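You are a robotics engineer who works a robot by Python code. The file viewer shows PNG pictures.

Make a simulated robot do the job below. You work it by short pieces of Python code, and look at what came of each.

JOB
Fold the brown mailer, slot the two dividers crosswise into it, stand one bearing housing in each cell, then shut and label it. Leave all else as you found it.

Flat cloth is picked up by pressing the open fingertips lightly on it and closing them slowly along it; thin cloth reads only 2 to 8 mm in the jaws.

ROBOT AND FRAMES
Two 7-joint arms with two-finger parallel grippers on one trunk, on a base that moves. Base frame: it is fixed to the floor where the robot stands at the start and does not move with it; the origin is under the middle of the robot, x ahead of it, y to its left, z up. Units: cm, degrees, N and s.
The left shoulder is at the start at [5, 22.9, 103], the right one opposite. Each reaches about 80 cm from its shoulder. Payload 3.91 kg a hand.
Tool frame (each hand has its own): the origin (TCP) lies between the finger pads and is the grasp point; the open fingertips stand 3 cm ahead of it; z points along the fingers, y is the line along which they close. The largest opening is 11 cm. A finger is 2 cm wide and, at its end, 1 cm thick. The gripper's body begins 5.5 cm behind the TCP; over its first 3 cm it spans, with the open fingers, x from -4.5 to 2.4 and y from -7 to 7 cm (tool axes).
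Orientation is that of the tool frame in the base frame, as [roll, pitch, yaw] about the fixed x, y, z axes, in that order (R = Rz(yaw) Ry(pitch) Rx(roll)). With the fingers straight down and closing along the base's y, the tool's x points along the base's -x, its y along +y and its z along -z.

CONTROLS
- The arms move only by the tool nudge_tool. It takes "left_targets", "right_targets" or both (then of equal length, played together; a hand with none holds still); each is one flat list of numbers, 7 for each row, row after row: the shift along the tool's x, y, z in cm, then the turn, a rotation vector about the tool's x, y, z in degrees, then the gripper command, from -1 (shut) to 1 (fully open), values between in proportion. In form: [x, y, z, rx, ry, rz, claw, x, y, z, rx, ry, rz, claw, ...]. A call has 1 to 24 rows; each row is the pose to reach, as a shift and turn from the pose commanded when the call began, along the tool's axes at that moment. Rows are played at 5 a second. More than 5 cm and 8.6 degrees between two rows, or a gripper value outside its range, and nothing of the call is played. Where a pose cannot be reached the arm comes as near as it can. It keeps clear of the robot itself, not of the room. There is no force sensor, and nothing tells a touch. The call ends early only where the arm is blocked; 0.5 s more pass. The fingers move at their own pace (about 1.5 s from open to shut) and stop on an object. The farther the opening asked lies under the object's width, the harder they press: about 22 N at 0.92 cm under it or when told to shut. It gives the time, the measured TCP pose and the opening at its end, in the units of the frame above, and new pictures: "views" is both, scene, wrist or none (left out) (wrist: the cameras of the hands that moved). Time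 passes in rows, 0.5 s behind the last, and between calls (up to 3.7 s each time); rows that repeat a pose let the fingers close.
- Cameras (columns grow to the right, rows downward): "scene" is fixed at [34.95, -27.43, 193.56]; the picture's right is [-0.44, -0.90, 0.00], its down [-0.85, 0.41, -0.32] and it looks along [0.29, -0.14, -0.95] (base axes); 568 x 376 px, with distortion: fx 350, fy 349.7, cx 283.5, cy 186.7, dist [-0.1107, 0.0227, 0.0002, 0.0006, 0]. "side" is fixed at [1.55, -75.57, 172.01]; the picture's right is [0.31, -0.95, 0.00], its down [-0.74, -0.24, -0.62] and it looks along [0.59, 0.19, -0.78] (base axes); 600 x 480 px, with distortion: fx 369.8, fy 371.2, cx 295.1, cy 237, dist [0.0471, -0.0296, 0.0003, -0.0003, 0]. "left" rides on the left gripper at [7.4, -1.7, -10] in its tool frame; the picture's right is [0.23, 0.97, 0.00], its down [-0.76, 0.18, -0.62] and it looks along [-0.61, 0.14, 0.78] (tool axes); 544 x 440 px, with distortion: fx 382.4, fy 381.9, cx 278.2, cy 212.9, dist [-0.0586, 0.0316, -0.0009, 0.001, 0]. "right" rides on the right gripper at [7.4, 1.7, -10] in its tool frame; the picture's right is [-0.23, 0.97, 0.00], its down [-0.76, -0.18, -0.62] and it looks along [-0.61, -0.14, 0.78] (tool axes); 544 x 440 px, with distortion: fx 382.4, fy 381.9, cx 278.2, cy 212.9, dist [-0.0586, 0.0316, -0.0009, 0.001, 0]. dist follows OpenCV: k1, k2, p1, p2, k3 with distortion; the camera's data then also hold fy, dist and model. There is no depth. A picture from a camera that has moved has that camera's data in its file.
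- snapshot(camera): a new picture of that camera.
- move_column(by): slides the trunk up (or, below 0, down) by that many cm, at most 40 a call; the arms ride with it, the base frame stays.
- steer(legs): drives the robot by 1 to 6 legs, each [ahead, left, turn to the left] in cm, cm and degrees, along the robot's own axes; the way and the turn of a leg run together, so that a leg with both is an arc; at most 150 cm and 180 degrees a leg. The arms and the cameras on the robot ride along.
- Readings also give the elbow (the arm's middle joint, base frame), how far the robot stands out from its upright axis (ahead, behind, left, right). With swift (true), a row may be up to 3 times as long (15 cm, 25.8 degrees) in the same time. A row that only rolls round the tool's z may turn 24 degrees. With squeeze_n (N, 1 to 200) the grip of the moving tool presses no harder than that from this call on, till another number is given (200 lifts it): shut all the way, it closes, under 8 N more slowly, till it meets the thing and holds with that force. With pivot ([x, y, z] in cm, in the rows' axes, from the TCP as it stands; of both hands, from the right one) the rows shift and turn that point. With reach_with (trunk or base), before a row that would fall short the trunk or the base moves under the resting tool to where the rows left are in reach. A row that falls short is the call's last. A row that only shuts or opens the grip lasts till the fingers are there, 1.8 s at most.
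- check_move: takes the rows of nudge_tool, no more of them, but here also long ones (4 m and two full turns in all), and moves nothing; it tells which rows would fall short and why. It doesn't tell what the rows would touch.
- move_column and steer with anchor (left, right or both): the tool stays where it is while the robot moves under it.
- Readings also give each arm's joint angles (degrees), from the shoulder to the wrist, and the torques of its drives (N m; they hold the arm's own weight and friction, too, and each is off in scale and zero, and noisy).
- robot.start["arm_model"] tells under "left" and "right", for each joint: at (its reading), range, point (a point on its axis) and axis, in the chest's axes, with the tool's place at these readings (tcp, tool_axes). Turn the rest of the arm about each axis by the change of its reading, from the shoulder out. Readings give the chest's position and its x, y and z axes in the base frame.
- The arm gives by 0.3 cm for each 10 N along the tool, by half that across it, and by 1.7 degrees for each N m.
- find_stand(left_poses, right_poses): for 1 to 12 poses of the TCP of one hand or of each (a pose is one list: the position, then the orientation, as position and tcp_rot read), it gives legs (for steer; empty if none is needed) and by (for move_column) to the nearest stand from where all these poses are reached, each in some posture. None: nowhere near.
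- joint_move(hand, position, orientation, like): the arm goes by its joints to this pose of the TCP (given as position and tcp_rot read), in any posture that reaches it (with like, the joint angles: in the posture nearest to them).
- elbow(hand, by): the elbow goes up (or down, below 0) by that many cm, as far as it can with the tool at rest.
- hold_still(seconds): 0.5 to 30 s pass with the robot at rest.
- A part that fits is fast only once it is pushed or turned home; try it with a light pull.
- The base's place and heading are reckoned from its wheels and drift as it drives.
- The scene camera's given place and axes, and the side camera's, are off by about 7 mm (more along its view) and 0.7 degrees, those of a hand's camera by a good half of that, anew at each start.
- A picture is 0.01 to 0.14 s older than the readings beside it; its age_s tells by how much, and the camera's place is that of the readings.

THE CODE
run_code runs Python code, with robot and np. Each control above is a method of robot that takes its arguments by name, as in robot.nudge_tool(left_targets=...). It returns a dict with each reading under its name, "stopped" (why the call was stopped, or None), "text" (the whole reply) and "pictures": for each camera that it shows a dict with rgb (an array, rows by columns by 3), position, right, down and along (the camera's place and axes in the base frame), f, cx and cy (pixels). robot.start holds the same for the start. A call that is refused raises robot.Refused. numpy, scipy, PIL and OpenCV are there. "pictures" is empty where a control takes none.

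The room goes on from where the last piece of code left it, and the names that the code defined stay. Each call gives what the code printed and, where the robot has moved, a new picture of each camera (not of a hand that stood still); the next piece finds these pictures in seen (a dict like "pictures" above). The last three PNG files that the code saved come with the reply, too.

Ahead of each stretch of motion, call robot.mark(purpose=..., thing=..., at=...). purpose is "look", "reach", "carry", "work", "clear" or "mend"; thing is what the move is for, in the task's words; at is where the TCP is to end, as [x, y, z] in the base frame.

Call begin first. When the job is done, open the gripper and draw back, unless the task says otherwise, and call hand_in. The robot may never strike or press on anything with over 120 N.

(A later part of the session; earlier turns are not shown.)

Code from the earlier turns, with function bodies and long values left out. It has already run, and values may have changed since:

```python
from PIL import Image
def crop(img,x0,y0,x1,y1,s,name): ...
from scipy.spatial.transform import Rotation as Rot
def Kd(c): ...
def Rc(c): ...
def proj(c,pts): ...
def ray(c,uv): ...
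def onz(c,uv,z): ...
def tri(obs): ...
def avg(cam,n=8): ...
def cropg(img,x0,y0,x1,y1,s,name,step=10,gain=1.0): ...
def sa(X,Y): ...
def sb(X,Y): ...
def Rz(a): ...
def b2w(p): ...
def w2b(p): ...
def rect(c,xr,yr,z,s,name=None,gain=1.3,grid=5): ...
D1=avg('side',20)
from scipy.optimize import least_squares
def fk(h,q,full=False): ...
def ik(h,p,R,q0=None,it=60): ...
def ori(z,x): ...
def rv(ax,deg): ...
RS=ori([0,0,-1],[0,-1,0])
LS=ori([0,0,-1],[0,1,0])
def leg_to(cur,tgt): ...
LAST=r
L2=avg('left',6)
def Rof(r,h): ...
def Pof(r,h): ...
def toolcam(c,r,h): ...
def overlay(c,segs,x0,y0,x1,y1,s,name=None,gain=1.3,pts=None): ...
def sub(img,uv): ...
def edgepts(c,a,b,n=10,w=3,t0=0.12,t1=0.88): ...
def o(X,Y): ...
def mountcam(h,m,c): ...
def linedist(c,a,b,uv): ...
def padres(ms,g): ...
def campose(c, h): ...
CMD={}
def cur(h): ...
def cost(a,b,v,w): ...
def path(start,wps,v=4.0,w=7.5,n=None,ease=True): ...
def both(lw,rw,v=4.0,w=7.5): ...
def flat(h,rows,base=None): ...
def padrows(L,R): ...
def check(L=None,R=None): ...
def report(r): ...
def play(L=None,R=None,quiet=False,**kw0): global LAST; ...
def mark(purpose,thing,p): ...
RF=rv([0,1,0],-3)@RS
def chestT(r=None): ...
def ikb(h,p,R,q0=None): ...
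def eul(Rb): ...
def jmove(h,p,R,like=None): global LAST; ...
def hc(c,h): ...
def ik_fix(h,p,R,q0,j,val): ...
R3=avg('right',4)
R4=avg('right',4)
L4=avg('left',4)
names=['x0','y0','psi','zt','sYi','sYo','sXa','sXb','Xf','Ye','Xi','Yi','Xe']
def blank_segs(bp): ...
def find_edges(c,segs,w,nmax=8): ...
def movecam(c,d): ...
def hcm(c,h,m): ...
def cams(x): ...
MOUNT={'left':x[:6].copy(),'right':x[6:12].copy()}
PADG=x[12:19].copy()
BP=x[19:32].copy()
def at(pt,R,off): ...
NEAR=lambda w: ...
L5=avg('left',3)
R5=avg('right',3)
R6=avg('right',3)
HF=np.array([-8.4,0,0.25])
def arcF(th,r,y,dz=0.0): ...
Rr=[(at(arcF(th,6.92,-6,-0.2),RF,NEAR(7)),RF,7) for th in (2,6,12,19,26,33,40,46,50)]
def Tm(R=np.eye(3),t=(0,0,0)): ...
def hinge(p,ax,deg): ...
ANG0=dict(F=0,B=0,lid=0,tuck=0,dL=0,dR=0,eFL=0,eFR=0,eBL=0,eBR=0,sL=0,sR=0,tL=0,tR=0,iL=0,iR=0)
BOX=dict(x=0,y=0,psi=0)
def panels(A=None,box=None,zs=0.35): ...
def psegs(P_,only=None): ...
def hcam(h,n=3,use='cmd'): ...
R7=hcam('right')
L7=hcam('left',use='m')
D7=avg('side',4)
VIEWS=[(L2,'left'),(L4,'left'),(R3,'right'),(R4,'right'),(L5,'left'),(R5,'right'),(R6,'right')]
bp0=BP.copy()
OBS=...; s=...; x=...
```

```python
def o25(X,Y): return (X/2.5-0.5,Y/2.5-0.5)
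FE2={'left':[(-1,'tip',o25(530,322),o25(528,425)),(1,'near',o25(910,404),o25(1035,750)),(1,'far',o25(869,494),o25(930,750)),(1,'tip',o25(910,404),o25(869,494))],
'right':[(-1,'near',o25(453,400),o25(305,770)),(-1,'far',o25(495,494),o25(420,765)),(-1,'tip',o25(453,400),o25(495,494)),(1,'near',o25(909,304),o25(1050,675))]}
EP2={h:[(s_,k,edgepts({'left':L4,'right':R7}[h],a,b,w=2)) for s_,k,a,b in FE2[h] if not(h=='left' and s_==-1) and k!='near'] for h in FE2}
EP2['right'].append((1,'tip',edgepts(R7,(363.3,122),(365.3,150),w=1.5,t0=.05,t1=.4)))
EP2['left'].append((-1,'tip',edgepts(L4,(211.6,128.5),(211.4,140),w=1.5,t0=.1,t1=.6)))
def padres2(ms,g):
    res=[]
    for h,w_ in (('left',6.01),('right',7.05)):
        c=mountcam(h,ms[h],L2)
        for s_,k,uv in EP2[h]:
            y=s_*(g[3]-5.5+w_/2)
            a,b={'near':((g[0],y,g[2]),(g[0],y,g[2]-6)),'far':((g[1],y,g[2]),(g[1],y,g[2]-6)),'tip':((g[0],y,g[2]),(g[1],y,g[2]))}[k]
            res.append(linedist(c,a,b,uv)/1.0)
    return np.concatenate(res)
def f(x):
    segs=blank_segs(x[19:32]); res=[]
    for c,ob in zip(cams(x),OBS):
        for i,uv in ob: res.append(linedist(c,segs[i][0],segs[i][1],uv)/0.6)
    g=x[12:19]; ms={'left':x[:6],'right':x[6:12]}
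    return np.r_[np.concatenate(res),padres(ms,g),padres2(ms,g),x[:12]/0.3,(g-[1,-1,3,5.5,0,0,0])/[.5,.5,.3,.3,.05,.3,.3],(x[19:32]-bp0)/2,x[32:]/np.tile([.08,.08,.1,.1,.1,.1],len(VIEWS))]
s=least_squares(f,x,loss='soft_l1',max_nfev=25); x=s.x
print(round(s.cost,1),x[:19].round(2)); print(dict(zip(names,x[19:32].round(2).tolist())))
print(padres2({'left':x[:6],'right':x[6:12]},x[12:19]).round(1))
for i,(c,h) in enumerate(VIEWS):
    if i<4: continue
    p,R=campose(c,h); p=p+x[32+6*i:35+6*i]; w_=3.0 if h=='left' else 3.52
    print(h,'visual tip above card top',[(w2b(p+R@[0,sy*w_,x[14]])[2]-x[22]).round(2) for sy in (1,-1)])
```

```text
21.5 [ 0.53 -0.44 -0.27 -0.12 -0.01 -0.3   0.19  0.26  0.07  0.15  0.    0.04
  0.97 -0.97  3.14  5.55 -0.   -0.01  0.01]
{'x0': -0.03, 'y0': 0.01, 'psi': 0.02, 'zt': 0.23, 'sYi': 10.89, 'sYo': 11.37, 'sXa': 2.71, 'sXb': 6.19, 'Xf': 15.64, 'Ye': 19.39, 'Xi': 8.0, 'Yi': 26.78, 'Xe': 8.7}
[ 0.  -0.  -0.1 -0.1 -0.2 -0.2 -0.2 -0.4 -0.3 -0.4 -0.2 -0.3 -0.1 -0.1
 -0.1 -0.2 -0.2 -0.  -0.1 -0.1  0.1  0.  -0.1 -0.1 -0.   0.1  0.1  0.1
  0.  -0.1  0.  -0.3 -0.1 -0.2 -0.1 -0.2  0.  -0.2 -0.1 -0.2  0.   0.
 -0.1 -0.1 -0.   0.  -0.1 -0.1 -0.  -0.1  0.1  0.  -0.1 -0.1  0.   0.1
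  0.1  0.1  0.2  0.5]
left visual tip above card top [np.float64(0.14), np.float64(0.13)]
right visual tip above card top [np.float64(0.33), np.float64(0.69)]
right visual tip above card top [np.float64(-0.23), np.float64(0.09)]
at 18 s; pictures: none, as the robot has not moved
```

```python
MOUNT={'left':x[:6].copy(),'right':x[6:12].copy()}; PADG=x[12:19].copy()
def err(h,r=None): return w2b(Pof(r or LAST,h))-cur(h)[0]
RF=rv([0,1,0],-4)@RS; W=10
mark('mend','brown mailer front wall',at([-14.85,-4,0],RF,NEAR(W)))
Rr=path('right',[(at([-15.9,-4.8,2.2],RF,NEAR(W)),RF,W),(at([-16.2,-4.5,0.5],RF,NEAR(W)),RF,W)],v=2.5)
Rr+=[(at([-16.1,-4.5,-0.1],RF,NEAR(W)),RF,W)]*2
Rr+=[(at([xx,-4.5,-0.15],RF,NEAR(W)),RF,W) for xx in (-15.7,-15.25,-14.85)]
Lr=path('left',[([1.5,7,1.7],LS,6)],n=4)
r=play(Lr,Rr,views='wrist'); PICS=[r['pictures']['right']]
mark('work','brown mailer front wall',at(arcF(50,6.5,-4.5,-0.2),RF,NEAR(W)))
for ths in ((2,5,9,13),(18,25,32),(39,46,52)):
    r=play(None,[(at(arcF(th,6.45,-4.5,-0.25),RF,NEAR(W)),RF,W) for th in ths],views='wrist'); PICS.append(r['pictures']['right'])
    t=np.radians(ths[-1]); e=err('right')@[-np.cos(t),0,np.sin(t)]; print('radial give',e)
    if e<0.35: break
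Image.fromarray(np.vstack([np.hstack([p['rgb'][:320] for p in (PICS+PICS)[i:i+2]]) for i in (0,2)])).save('a.png')
```

```text
left at [1.63 6.8  3.31] err [ 0.13 -0.2   1.61] rot err [-0.  -0.1 -0. ] w 6.01 q [87.9, 11.0, -88.4, 59.4, 87.7, -90.0, -41.9] tq [2.13, -1.84, -1.69, 0.33, 0.14, 0.53, -0.03] elbow [-20.  28.  22.]
right at [-10.59  -4.42   3.18] err [-0.52 -0.02 -0.01] rot err [-0.   1.2  0.1] w 10.25 q [94.5, 23.8, -97.5, 98.4, 90.7, -83.0, -15.3] tq [14.3, 1.9, 5.76, -3.81, -2.24, 0.51, -0.02] elbow [-21. -33.  25.]
clock 20.1 chest [-55.7   0.9  23.2] stopped: None
left at [1.61 6.89 3.38] err [ 0.11 -0.11  1.68] rot err [-0.1 -0.1  0.2] w 6.01 q [87.9, 11.0, -88.4, 59.4, 87.7, -90.0, -41.7] tq [1.82, -1.89, -1.59, 0.39, 0.17, 0.53, -0.15] elbow [-20.  28.  22.]
right at [-10.35  -4.43   4.71] err [-0.39 -0.03 -0.09] rot err [-0.2  0.6  0.4] w 10.22 q [95.7, 23.8, -96.6, 98.5, 91.4, -84.3, -15.6] tq [16.54, 1.11, 7.1, -3.72, -1.76, 0.85, 0.03] elbow [-21. -33.  26.]
clock 21.3 chest [-55.7   0.8  23.2] stopped: None
radial give 0.35883475718456687
left at [1.65 6.88 3.38] err [ 0.15 -0.12  1.68] rot err [-0.1 -0.1  0.4] w 6.01 q [87.9, 11.0, -88.4, 59.2, 87.7, -89.9, -41.6] tq [2.26, -1.61, -2.05, 0.47, 0.32, 0.23, -0.25] elbow [-20.  28.  22.]
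right at [-9.68 -4.33  6.72] err [-0.46  0.07 -0.08] rot err [-0.2  0.6  0.4] w 10.22 q [97.2, 23.5, -95.0, 96.5, 93.3, -86.5, -17.3] tq [15.97, 1.27, 6.54, -3.53, -1.82, 0.75, 0.06] elbow [-21. -32.  27.]
clock 22.2 chest [-55.7   0.8  23.3] stopped: None
radial give 0.3487983898438877
at 22 s; pictures: scene, right, side, a.png
```

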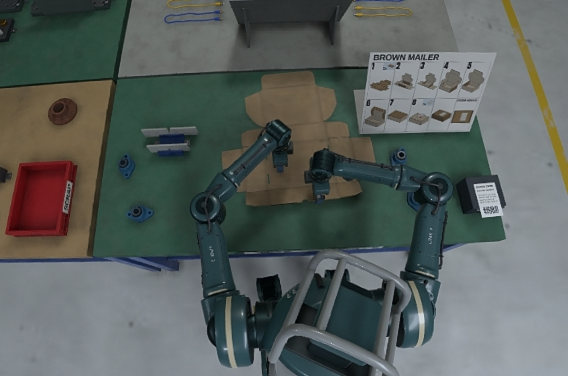

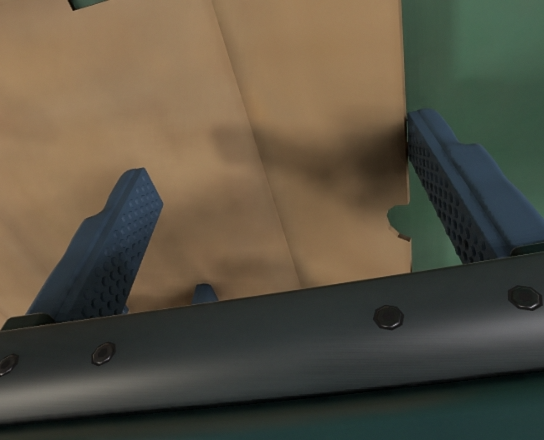

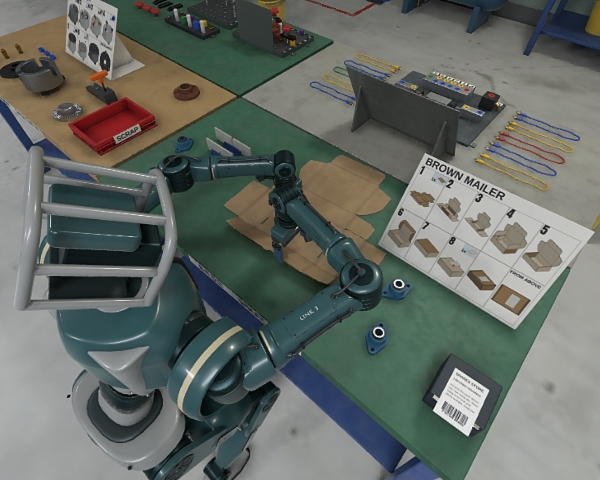

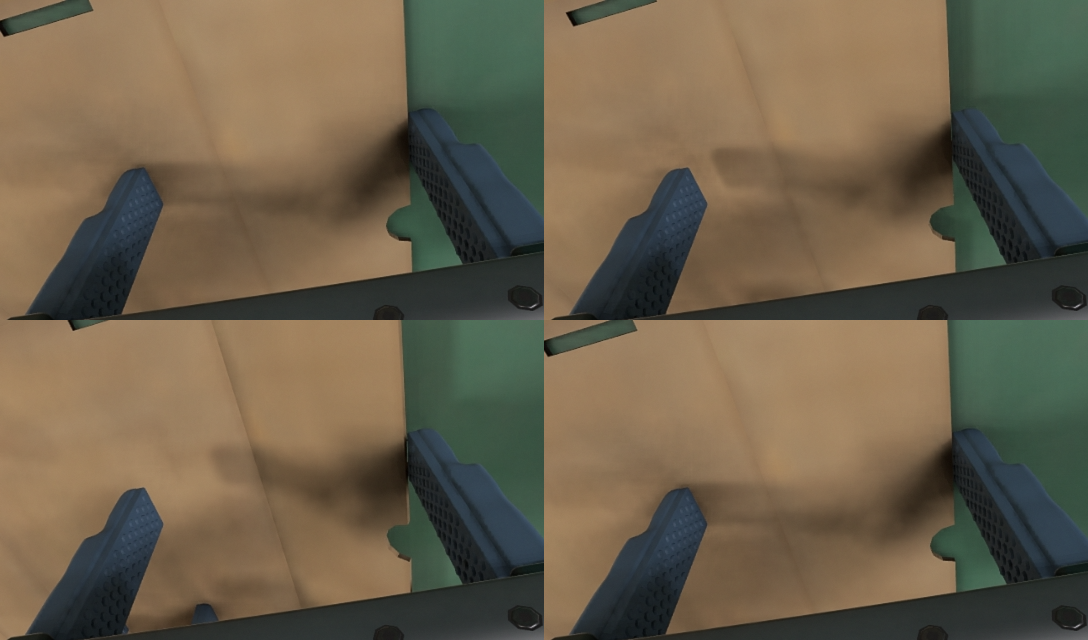

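```python
Rr=[(at(arcF(th,6.5,-4.5,-0.25),RF,NEAR(W)),RF,W) for th in (37,45,54,63,72,81,90,98,105,110,112)]
check(None,Rr)
mark('work','brown mailer front wall',Rr[-1][0])
r=play(None,Rr)
R8=hcam('right',use='m'); overlay(R8,psegs(panels({'F':110}),['F','base']),0,0,544,330,2.5,'a.png')
```

```text
11 rows: every row is in reach
left at [1.66 6.87 3.38] err [ 0.16 -0.13  1.68] rot err [-0.1 -0.1  0.4] w 6.01 q [88.2, 11.0, -88.3, 59.3, 87.9, -90.2, -41.6] tq [2.0, -1.25, -2.0, 0.67, 0.17, 0.37, -0.24] elbow [-20.  28.  22.]
right at [-1.66 -4.47  9.79] err [-0.24 -0.07  0.08] rot err [ 0.2  0.4 -0.1] w 10.08 q [99.1, 16.4, -93.7, 73.9, 95.9, -89.3, -32.3] tq [14.82, 1.73, 4.42, -1.65, -0.99, 0.22, -0.05] elbow [-20. -29.  28.]
clock 24.7 chest [-55.7   0.9  23. ] stopped: None
at 25 s; pictures: scene, right, side, a.png
```

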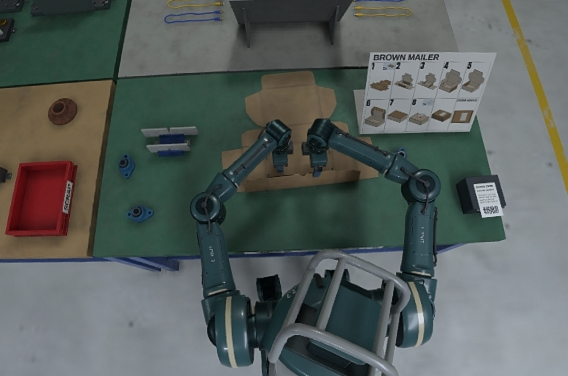

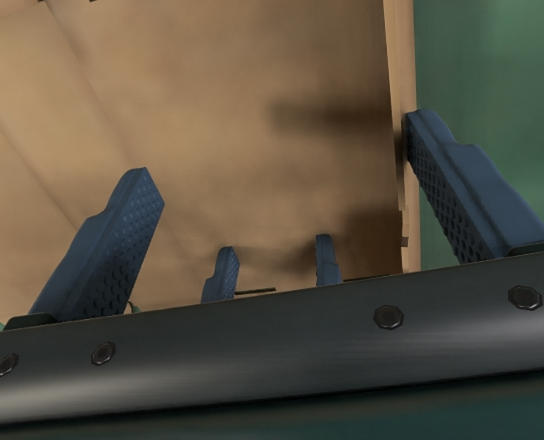

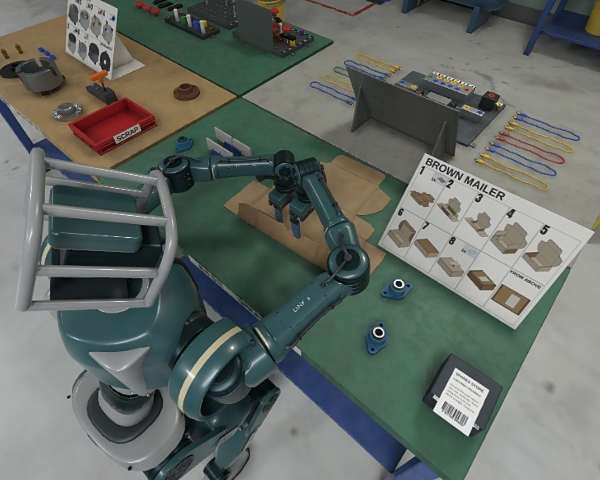

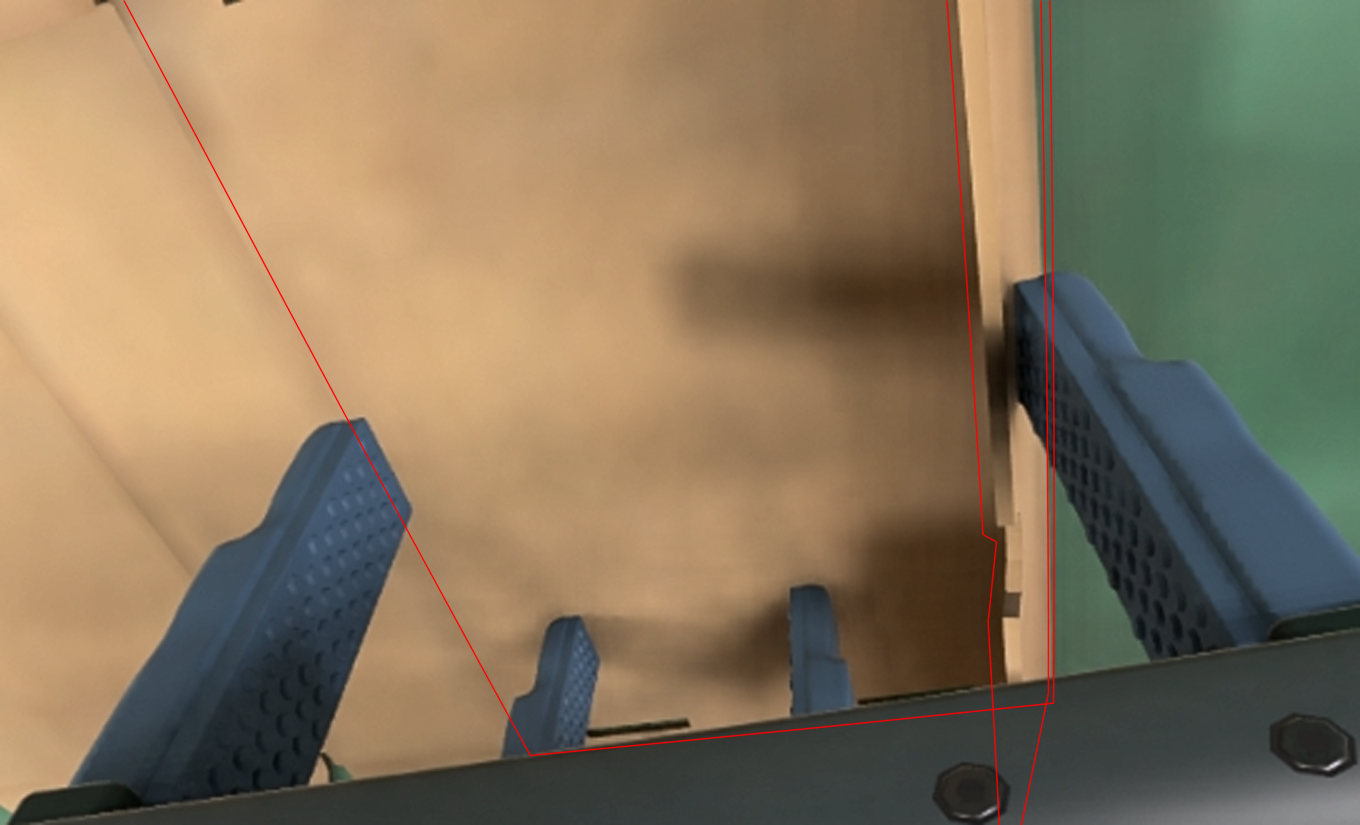

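```python
Rr=[(at(arcF(th,6.6,-4.5,-0.25),RF,NEAR(W)),RF,W) for th in (105,94,82,72,66)]
mark('clear','brown mailer front wall',Rr[-1][0])
r=play(None,Rr)
R9=hcam('right'); overlay(R9,psegs(panels({'F':90},{'x':0.15}),['F','base'])+psegs(panels({'F':80},{'x':0.15}),['F']),0,0,544,330,2.5,'a.png')
```

```text
left at [1.66 6.87 3.38] err [ 0.16 -0.13  1.68] rot err [-0.1 -0.1  0.4] w 6.01 q [88.2, 11.0, -88.3, 59.3, 87.9, -90.2, -41.6] tq [2.06, -1.66, -1.89, 0.37, 0.16, 0.41, -0.25] elbow [-20.  28.  22.]
right at [-6.61 -4.33  9.62] err [-0.08  0.07  0.1 ] rot err [ 0.   0.1 -0. ] w 10.03 q [100.2, 21.4, -94.0, 88.7, 96.0, -88.5, -22.7] tq [13.68, 0.31, 5.7, -1.69, -0.25, 0.24, -0.01] elbow [-21. -31.  28.]
clock 26.7 chest [-55.7   0.9  23. ] stopped: None
at 27 s; pictures: scene, right, side, a.png
```

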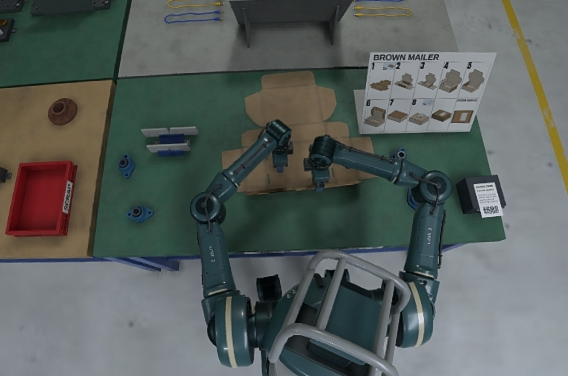

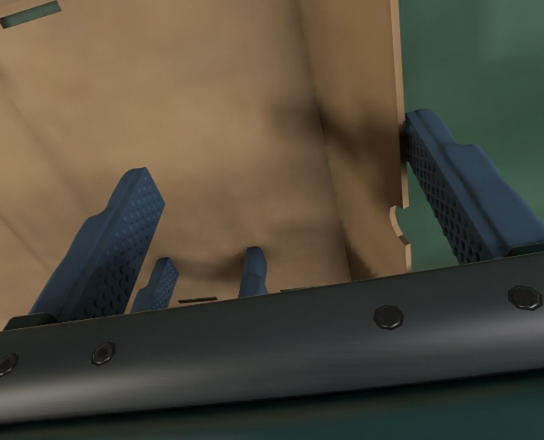

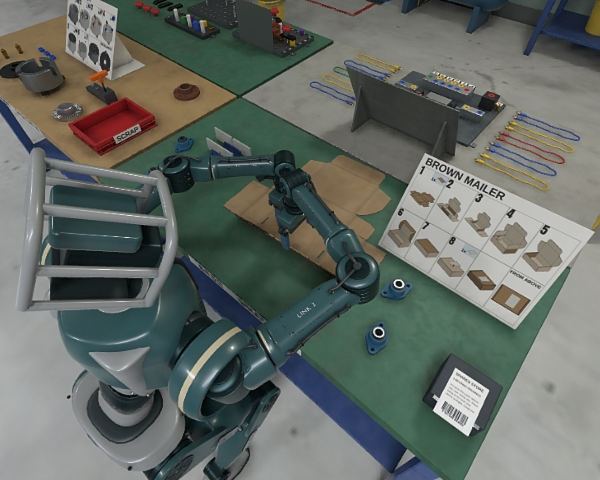

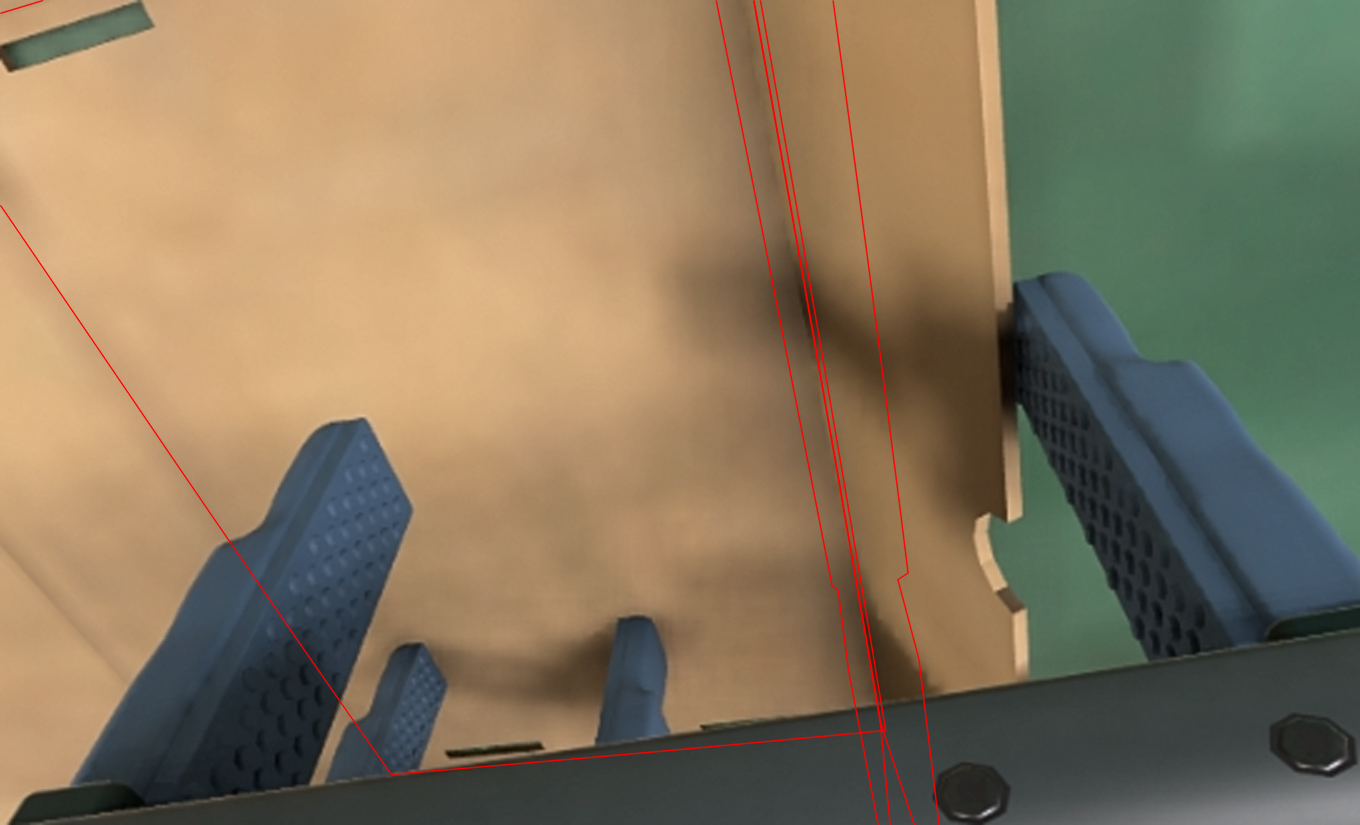

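```python
Rr=[(at(arcF(th,r_,-4.5,-0.25),RF,NEAR(W)),RF,W) for th,r_ in ((57,6.9),(48,7.2),(43,7.4))]
mark('clear','brown mailer front wall',Rr[-1][0])
r=play(None,Rr)
R9=hcam('right'); overlay(R9,psegs(panels({'F':60},{'x':0.15}),['F','base'])+psegs(panels({'F':50},{'x':0.15}),['F']),0,0,544,330,2.5,'a.png')
```

```text
left at [1.66 6.87 3.38] err [ 0.16 -0.13  1.68] rot err [-0.1 -0.1  0.4] w 6.01 q [88.2, 11.0, -88.3, 59.4, 87.9, -90.2, -41.6] tq [1.85, -1.45, -1.68, 0.59, 0.14, 0.45, -0.21] elbow [-20.  28.  22.]
right at [-9.36 -4.4   8.51] err [-0.15 -0.    0.05] rot err [ 0.  -0.  -0.1] w 10.02 q [99.5, 23.5, -94.1, 95.9, 94.9, -87.5, -17.5] tq [13.36, 0.75, 5.52, -1.28, 0.05, -0.06, -0.08] elbow [-22. -32.  28.]
clock 27.7 chest [-55.7   0.9  23. ] stopped: None
at 28 s; pictures: scene, right, side, a.png
```

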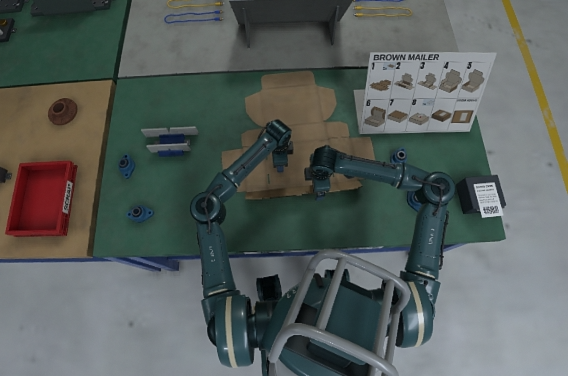

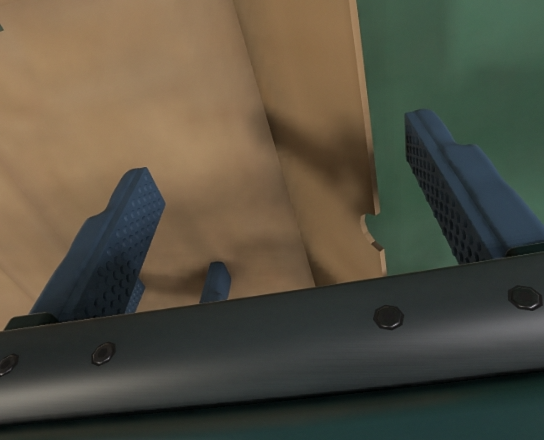

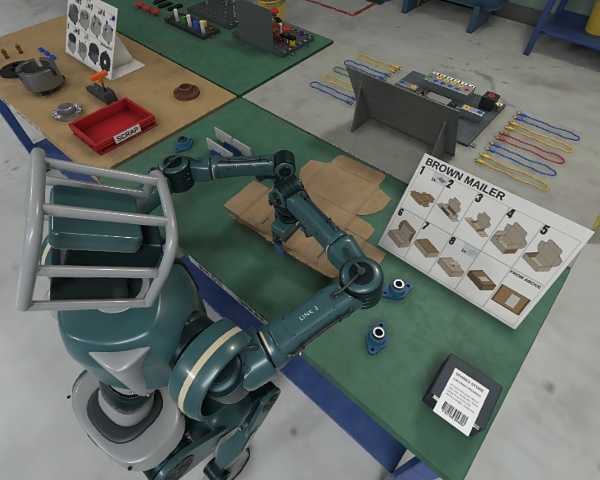

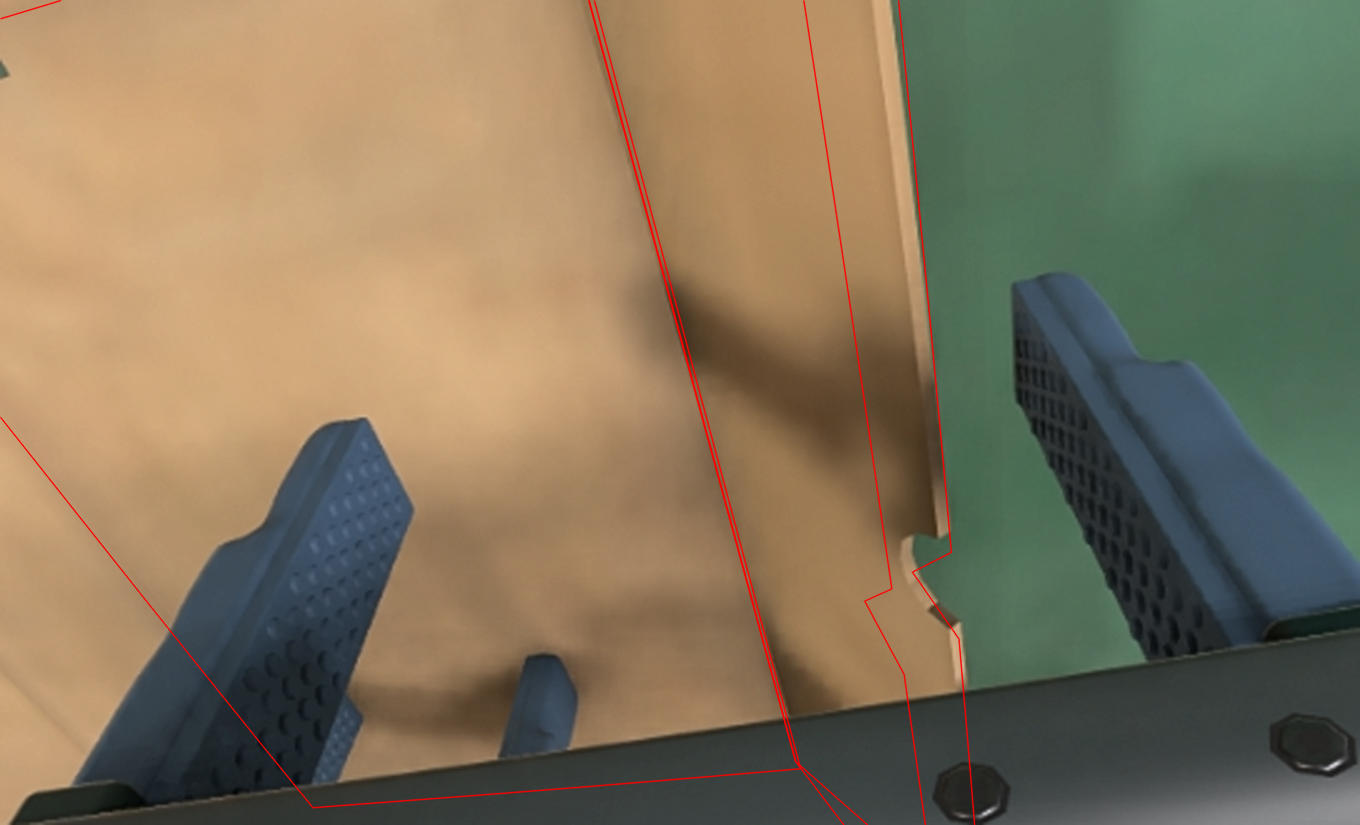

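```python
def pushF(th,y=-4.5,r=5.7):
    # pad tip place that holds the front wall at th
    t=np.radians(th)
    if th<86:
        e=arcF(th,7.28,y,-0.25); return e+[(7.28-r)*np.sin(np.radians(4)),0,-(7.28-r)]
    return arcF(th,r,y,-0.25)
mark('work','brown mailer front wall',at(pushF(148),RF,NEAR(W)))
Lr=path('left',[([1.6,7,3.9],LS,6),([3.0,7,3.9],LS,2.5),([3.2,7,2.4],LS,2.5)],n=6)
Lr=[(p,R,6 if i==0 else 2.5) for i,(p,R,g) in enumerate(Lr)]
Rr=path('right',[(at(pushF(48),RF,NEAR(W)),RF,W)],n=6)
Rr+=[(at(pushF(th),RF,NEAR(W)),RF,W) for th in (55,68,82,96,110,122,132)]
r=play(Lr,Rr)
if np.linalg.norm(err('right'))<0.8:
    r=play(None,[(at(pushF(th),RF,NEAR(W)),RF,W) for th in (140,148)],views='wrist')
R9=hcam('right',use='m'); overlay(R9,psegs(panels({'F':145},{'x':0.15}),['F','base']),0,0,544,330,2.5,'a.png')
```

```text
left at [3.11 6.91 3.24] err [-0.09 -0.09  0.84] rot err [-0.1 -0.1 -0.1] w 2.48 q [88.1, 8.4, -87.6, 53.2, 87.2, -90.5, -45.6] tq [8.84, -1.24, 1.34, -0.08, -0.16, 0.74, -0.02] elbow [-20.  26.  22.]
right at [ 0.02 -4.42  7.99] err [ 0.01 -0.02 -0.  ] rot err [ 0.2  0.5 -0.2] w 10.07 q [97.2, 14.5, -94.3, 68.8, 94.8, -88.1, -35.5] tq [14.76, 2.18, 3.78, -1.58, -0.83, 0.32, -0.01] elbow [-20. -27.  27.]
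clock 30.7 chest [-55.6   0.9  22.9] stopped: None
left at [3.11 6.91 3.24] err [-0.09 -0.09  0.84] rot err [-0.1 -0.2 -0.1] w 2.48 q [88.0, 8.4, -87.6, 53.1, 87.2, -90.4, -45.7] tq [8.94, -0.81, 1.42, 0.22, 0.06, 0.55, -0.01] elbow [-20.  26.  22.]
right at [ 1.18 -4.31  7.14] err [0.1  0.09 0.32] rot err [ 0.2  1.  -0. ] w 10.13 q [96.0, 12.9, -94.4, 64.8, 94.4, -87.7, -38.0] tq [12.64, 0.74, 2.38, -1.98, -1.19, 0.98, -0.06] elbow [-20. -27.  26.]
clock 31.6 chest [-55.7   0.9  23. ] stopped: None
at 32 s; pictures: scene, right, left, side, a.png
```

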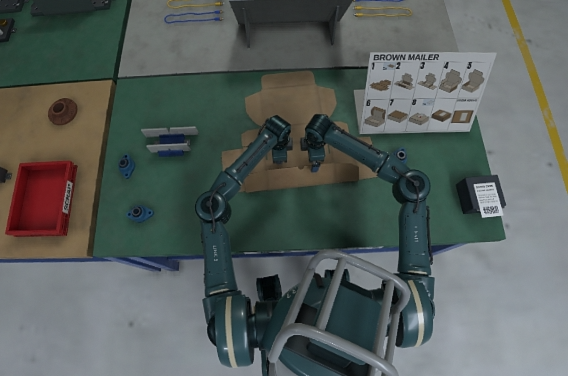

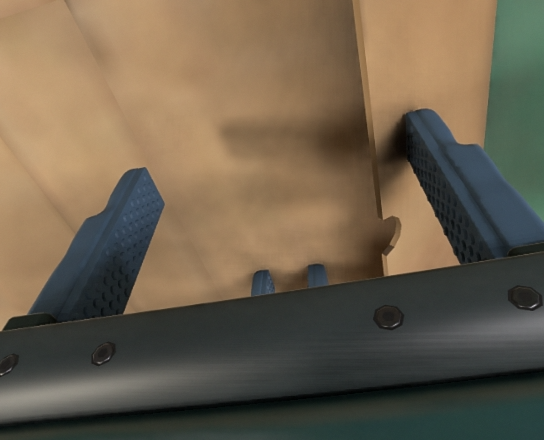

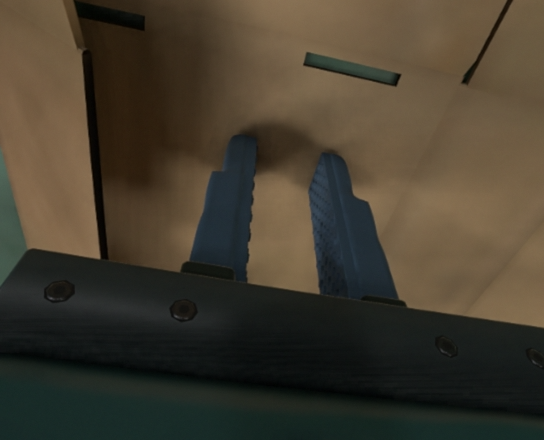

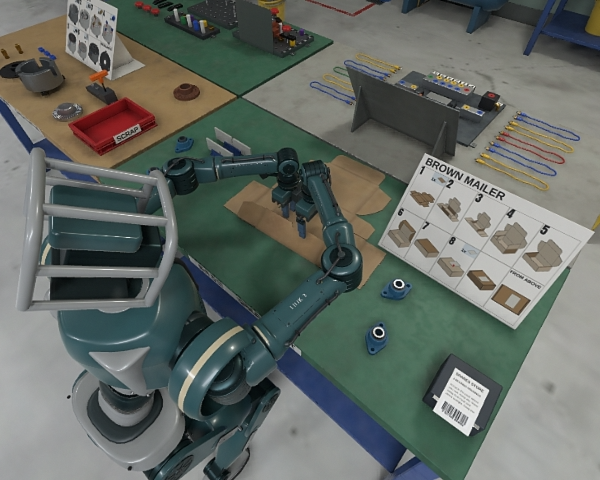

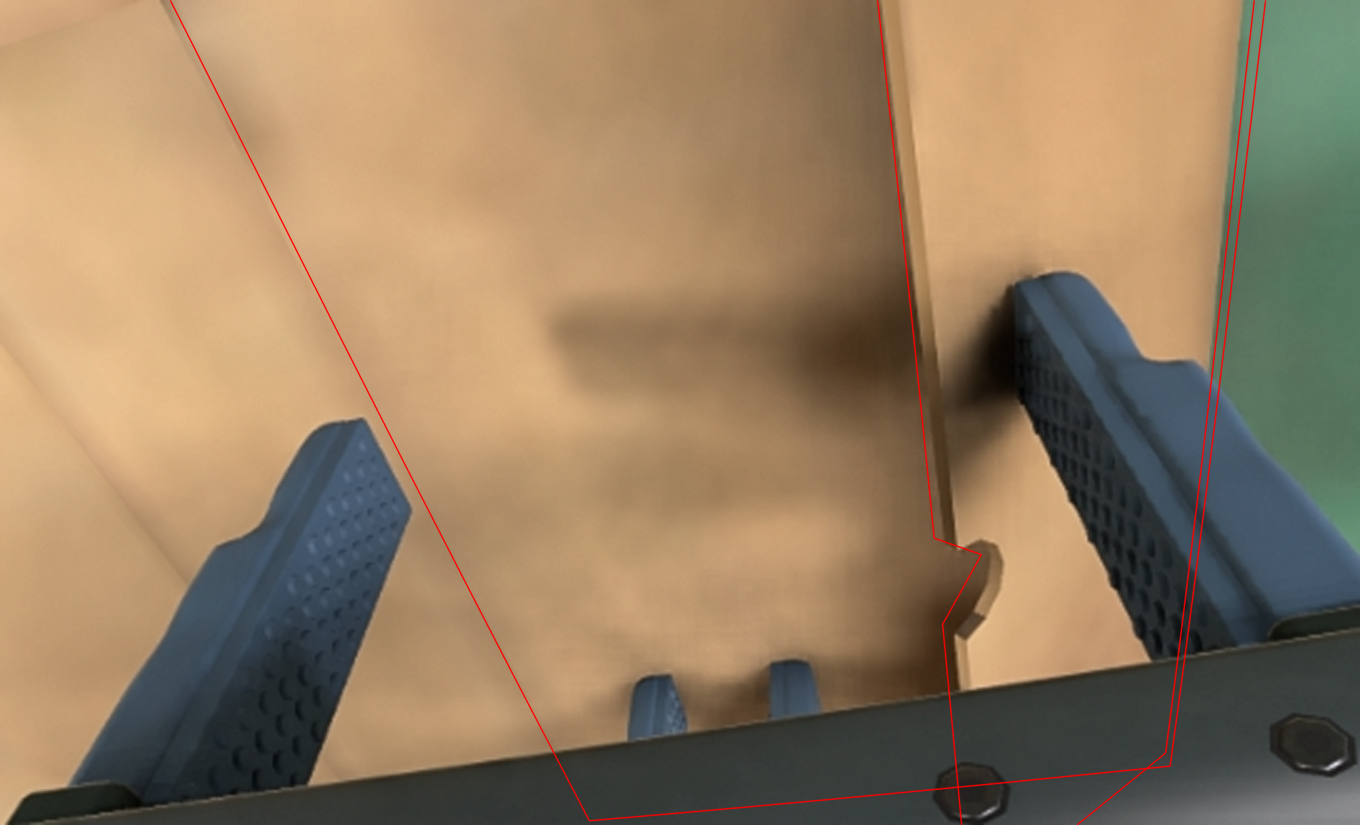

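```python
Rr=[(at(pushF(th),RF,NEAR(W)),RF,W) for th in (140,122,104,86,72,62)]
mark('clear','brown mailer front wall',Rr[-1][0])
r=play(None,Rr)
R9=hcam('right'); overlay(R9,psegs(panels({'F':90},{'x':0.25}),['F','base'])+psegs(panels({'F':80},{'x':0.25}),['F'])+psegs(panels({'F':70},{'x':0.25}),['F']),0,0,544,330,2.5,'a.png')
```

```text
left at [3.11 6.91 3.24] err [-0.09 -0.09  0.84] rot err [-0.  -0.1 -0.1] w 2.48 q [87.8, 8.4, -87.7, 53.2, 87.1, -90.3, -45.6] tq [8.62, -1.03, 1.46, -0.14, -0.12, 0.87, -0.04] elbow [-20.  27.  22.]
right at [-7.27 -4.53  8.28] err [-0.12 -0.13 -0.04] rot err [ 0.  -0.  -0.1] w 10.03 q [98.2, 22.2, -93.7, 90.8, 94.0, -87.9, -21.3] tq [13.76, 1.08, 5.36, -0.6, -0.01, 0.03, -0.07] elbow [-21. -32.  27.]
clock 34.3 chest [-55.6   0.9  23.2] stopped: None
at 34 s; pictures: scene, right, side, a.png
```

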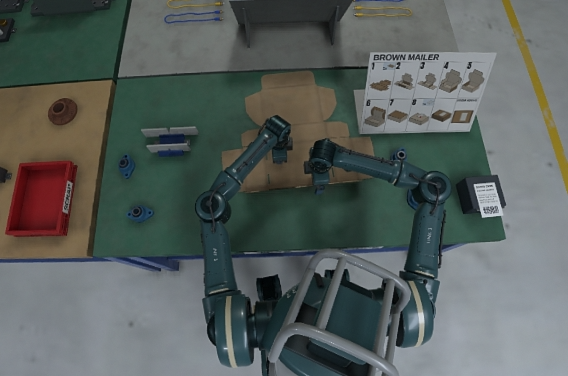

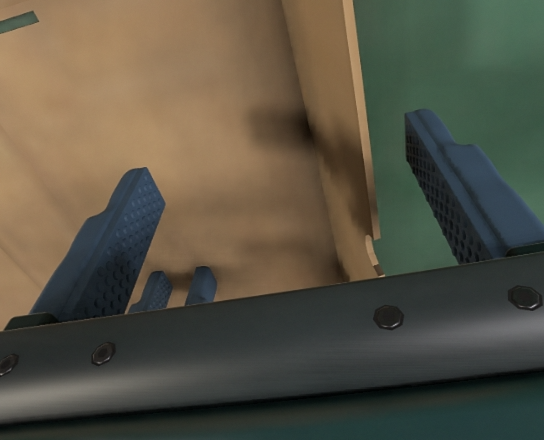

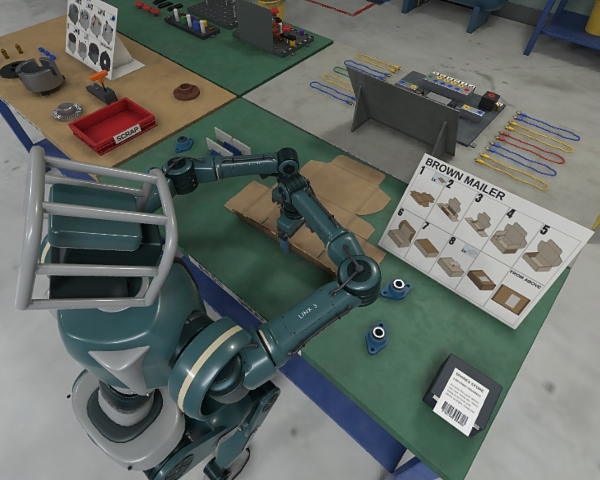

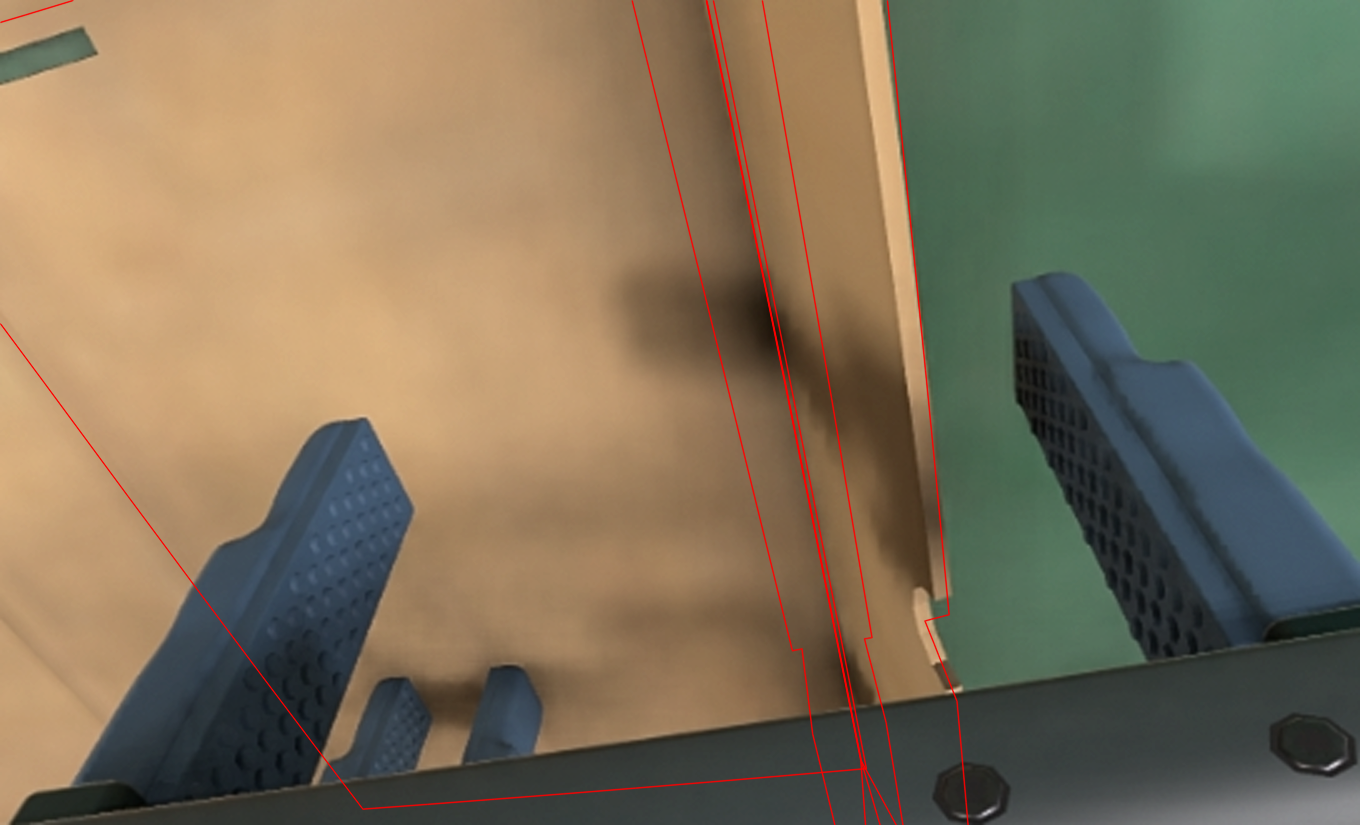

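```python
HF=np.array([-8.15,0,0.25])
mark('work','brown mailer front wall',at(pushF(170,r=6.2),RF,NEAR(W)))
r=play(None,[(at(pushF(th,r=6.2),RF,NEAR(W)),RF,W) for th in (74,92,110,127,142,154)],views='wrist')
print('J3 force',(5.36*np.sin(np.radians(r['right_joint angles'][3]))-r['right_joint torques'][2])/0.27)
R9=hcam('right',use='m'); overlay(R9,psegs(panels({'F':145},{'x':0.25}),['F','base']),0,0,544,330,2.5,'a.png')
```

```text
left at [3.14 6.9  3.24] err [-0.06 -0.1   0.84] rot err [-0.1 -0.3 -0. ] w 2.48 q [87.3, 8.3, -87.5, 52.9, 86.6, -89.9, -45.8] tq [8.95, -0.6, 1.4, 0.53, 0.13, 0.11, 0.02] elbow [-20.  26.  22.]
right at [ 1.74 -4.5   7.15] err [-0.35 -0.1   0.62] rot err [-0.1  1.5  0.3] w 10.15 q [95.3, 11.5, -95.0, 61.3, 94.7, -87.5, -40.3] tq [11.63, 0.92, 1.38, -2.31, -1.63, 1.48, 0.06] elbow [-20. -26.  26.]
clock 36.0 chest [-55.7   1.1  23.6] stopped: None
J3 force 12.30186458319243
at 37 s; pictures: scene, right, side, a.png
```

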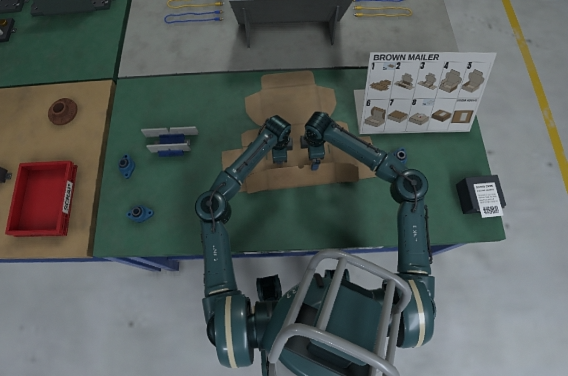

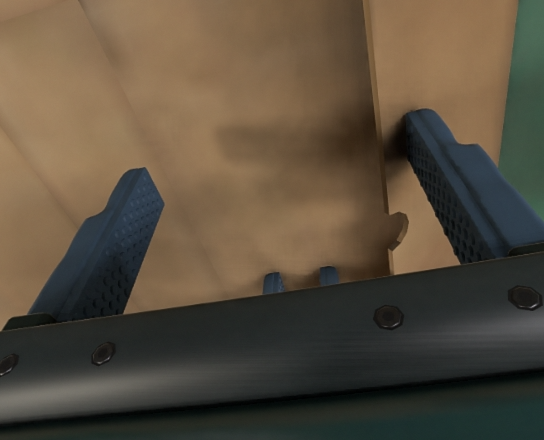

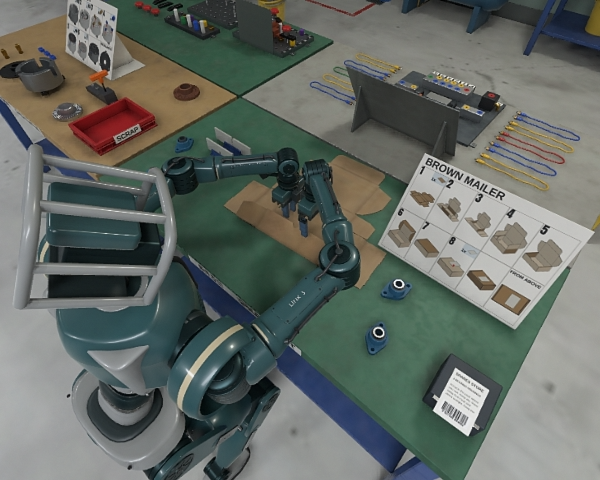

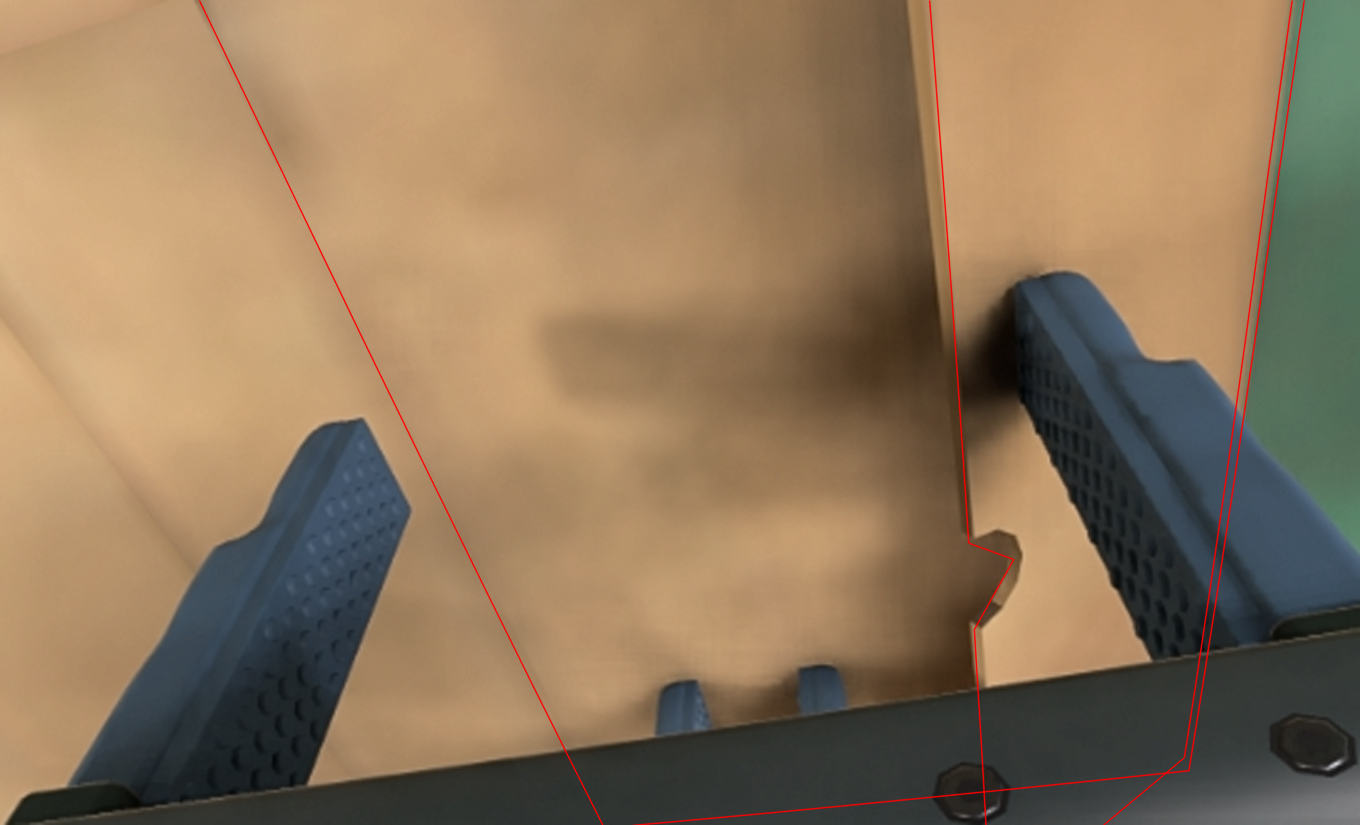

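```python
D=19.0
LB=rv([0,0,1],18)@rv([0,1,0],3.5)@LS
print(ikb('left',at([10.8,15.3,0],LB,(0.1,5.5,3)),LB))
R1=[(at(pushF(th,r=6.4),RF,NEAR(W)),RF,W) for th in (142,120,98,80)]
R1+=path(R1[-1],[([-4.6,-3.6,12.3],RF,8.5),([-1.8,-1.5,11],RS,6.5),([-0.8,-0.5,4.2],RS,6)],v=3.5)
R1+=[([-0.8,-0.5,3.2],RS,6),([-0.8,-0.5,2.8],RS,6)]
L1=[cur('left')]*3+path('left',[([3.2,9,7],LS,5),([3.5,15,9],LB,11)],n=7)
check(L1,R1)
R2_=path(R1[-1],[([-0.8-D,-0.5,2.85],RS,6)],v=2.5)
check(None,R1+R2_)
```

```text
(array([ 87.52370528,  10.01594811, -87.23511978,  41.06912476,
        89.36609099, -92.16198885, -41.18690143]), np.float64(4.897883229291095e-13), np.float64(1.4394942597509006e-12), array([-19.91029532,  27.55083927,  22.48392981]), np.float64(22.83801114871784))
11 rows: every row is in reach
20 rows: every row is in reach
at 37 s; pictures: scene, side
```

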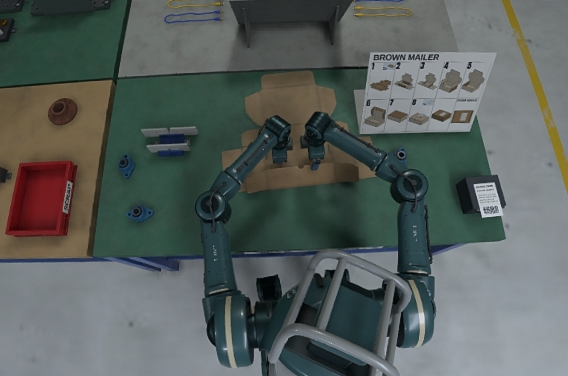

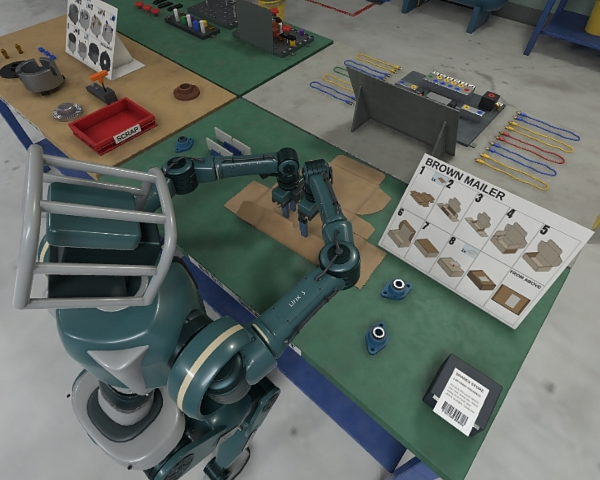

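```python
D=17.5
R1=[(at(pushF(th,r=6.4),RF,NEAR(W)),RF,W) for th in (142,120,98,78)]
R1+=path(R1[-1],[([-5.4,-4,11.8],RF,9.5),([-1.8,-1.5,10.8],RS,6.5),([-0.8,-0.5,4.4],RS,6)],v=3.5)
R1+=[([-0.8,-0.5,3.3],RS,6),([-0.8,-0.5,2.8],RS,6)]
L1=[cur('left')]*3+path('left',[([3.2,9,7],LS,5),([4.5,14,8],LB,11)],n=7)
mark('reach','brown mailer floor panel',[-0.8,-0.5,2.8]); play(L1,R1)
mark('carry','brown mailer',[-0.8-D,-0.5,2.85])
play(None,path('right',[([-0.8-D,-0.5,2.85],RS,6)],v=2.5))
Lc=hcam('left'); Rc_=hcam('right',use='m'); bx={'x':0.25-D}
overlay(Lc,psegs(panels({'F':73},bx)),0,0,544,330,2.5,'a.png'); overlay(Rc_,psegs(panels({'F':73},bx)),0,0,544,330,2.5,'b.png')
```

```text
left at [ 4.38 13.93  7.89] err [-0.12 -0.07 -0.11] rot err [-0.1 -0.1 -0. ] w 10.94 q [90.4, 14.7, -83.8, 50.1, 89.0, -97.0, -36.7] tq [16.12, 0.06, 4.74, 0.29, -0.02, -0.04, -0.03] elbow [-20.  30.  24.]
right at [-0.67 -0.52  3.36] err [ 0.13 -0.02  0.56] rot err [ 0.   0.  -0.1] w 6.05 q [91.1, 7.6, -95.5, 63.0, 93.4, -85.6, -34.5] tq [10.99, 0.17, 1.67, -0.36, 0.06, -0.08, 0.0] elbow [-19. -24.  24.]
clock 39.6 chest [-55.5   0.9  24. ] stopped: None
left at [ 4.61 13.98  7.95] err [ 0.11 -0.02 -0.05] rot err [ 0.  -0.1 -0.1] w 10.94 q [90.2, 14.5, -83.6, 49.8, 88.8, -97.0, -36.9] tq [16.68, -0.04, 4.67, 0.18, 0.07, -0.05, -0.04] elbow [-20.  30.  24.]
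right at [-17.98  -0.43   3.33] err [0.32 0.07 0.48] rot err [ 0.   0.  -0.2] w 5.99 q [92.9, 19.4, -96.3, 108.4, 90.8, -83.9, -0.8] tq [7.38, -0.49, 1.57, 0.96, 0.69, 0.12, -0.06] elbow [-20. -30.  25.]
clock 41.9 chest [-55.5   0.9  24. ] stopped: None
at 42 s; pictures: scene, right, left, side, a.png, b.png
```

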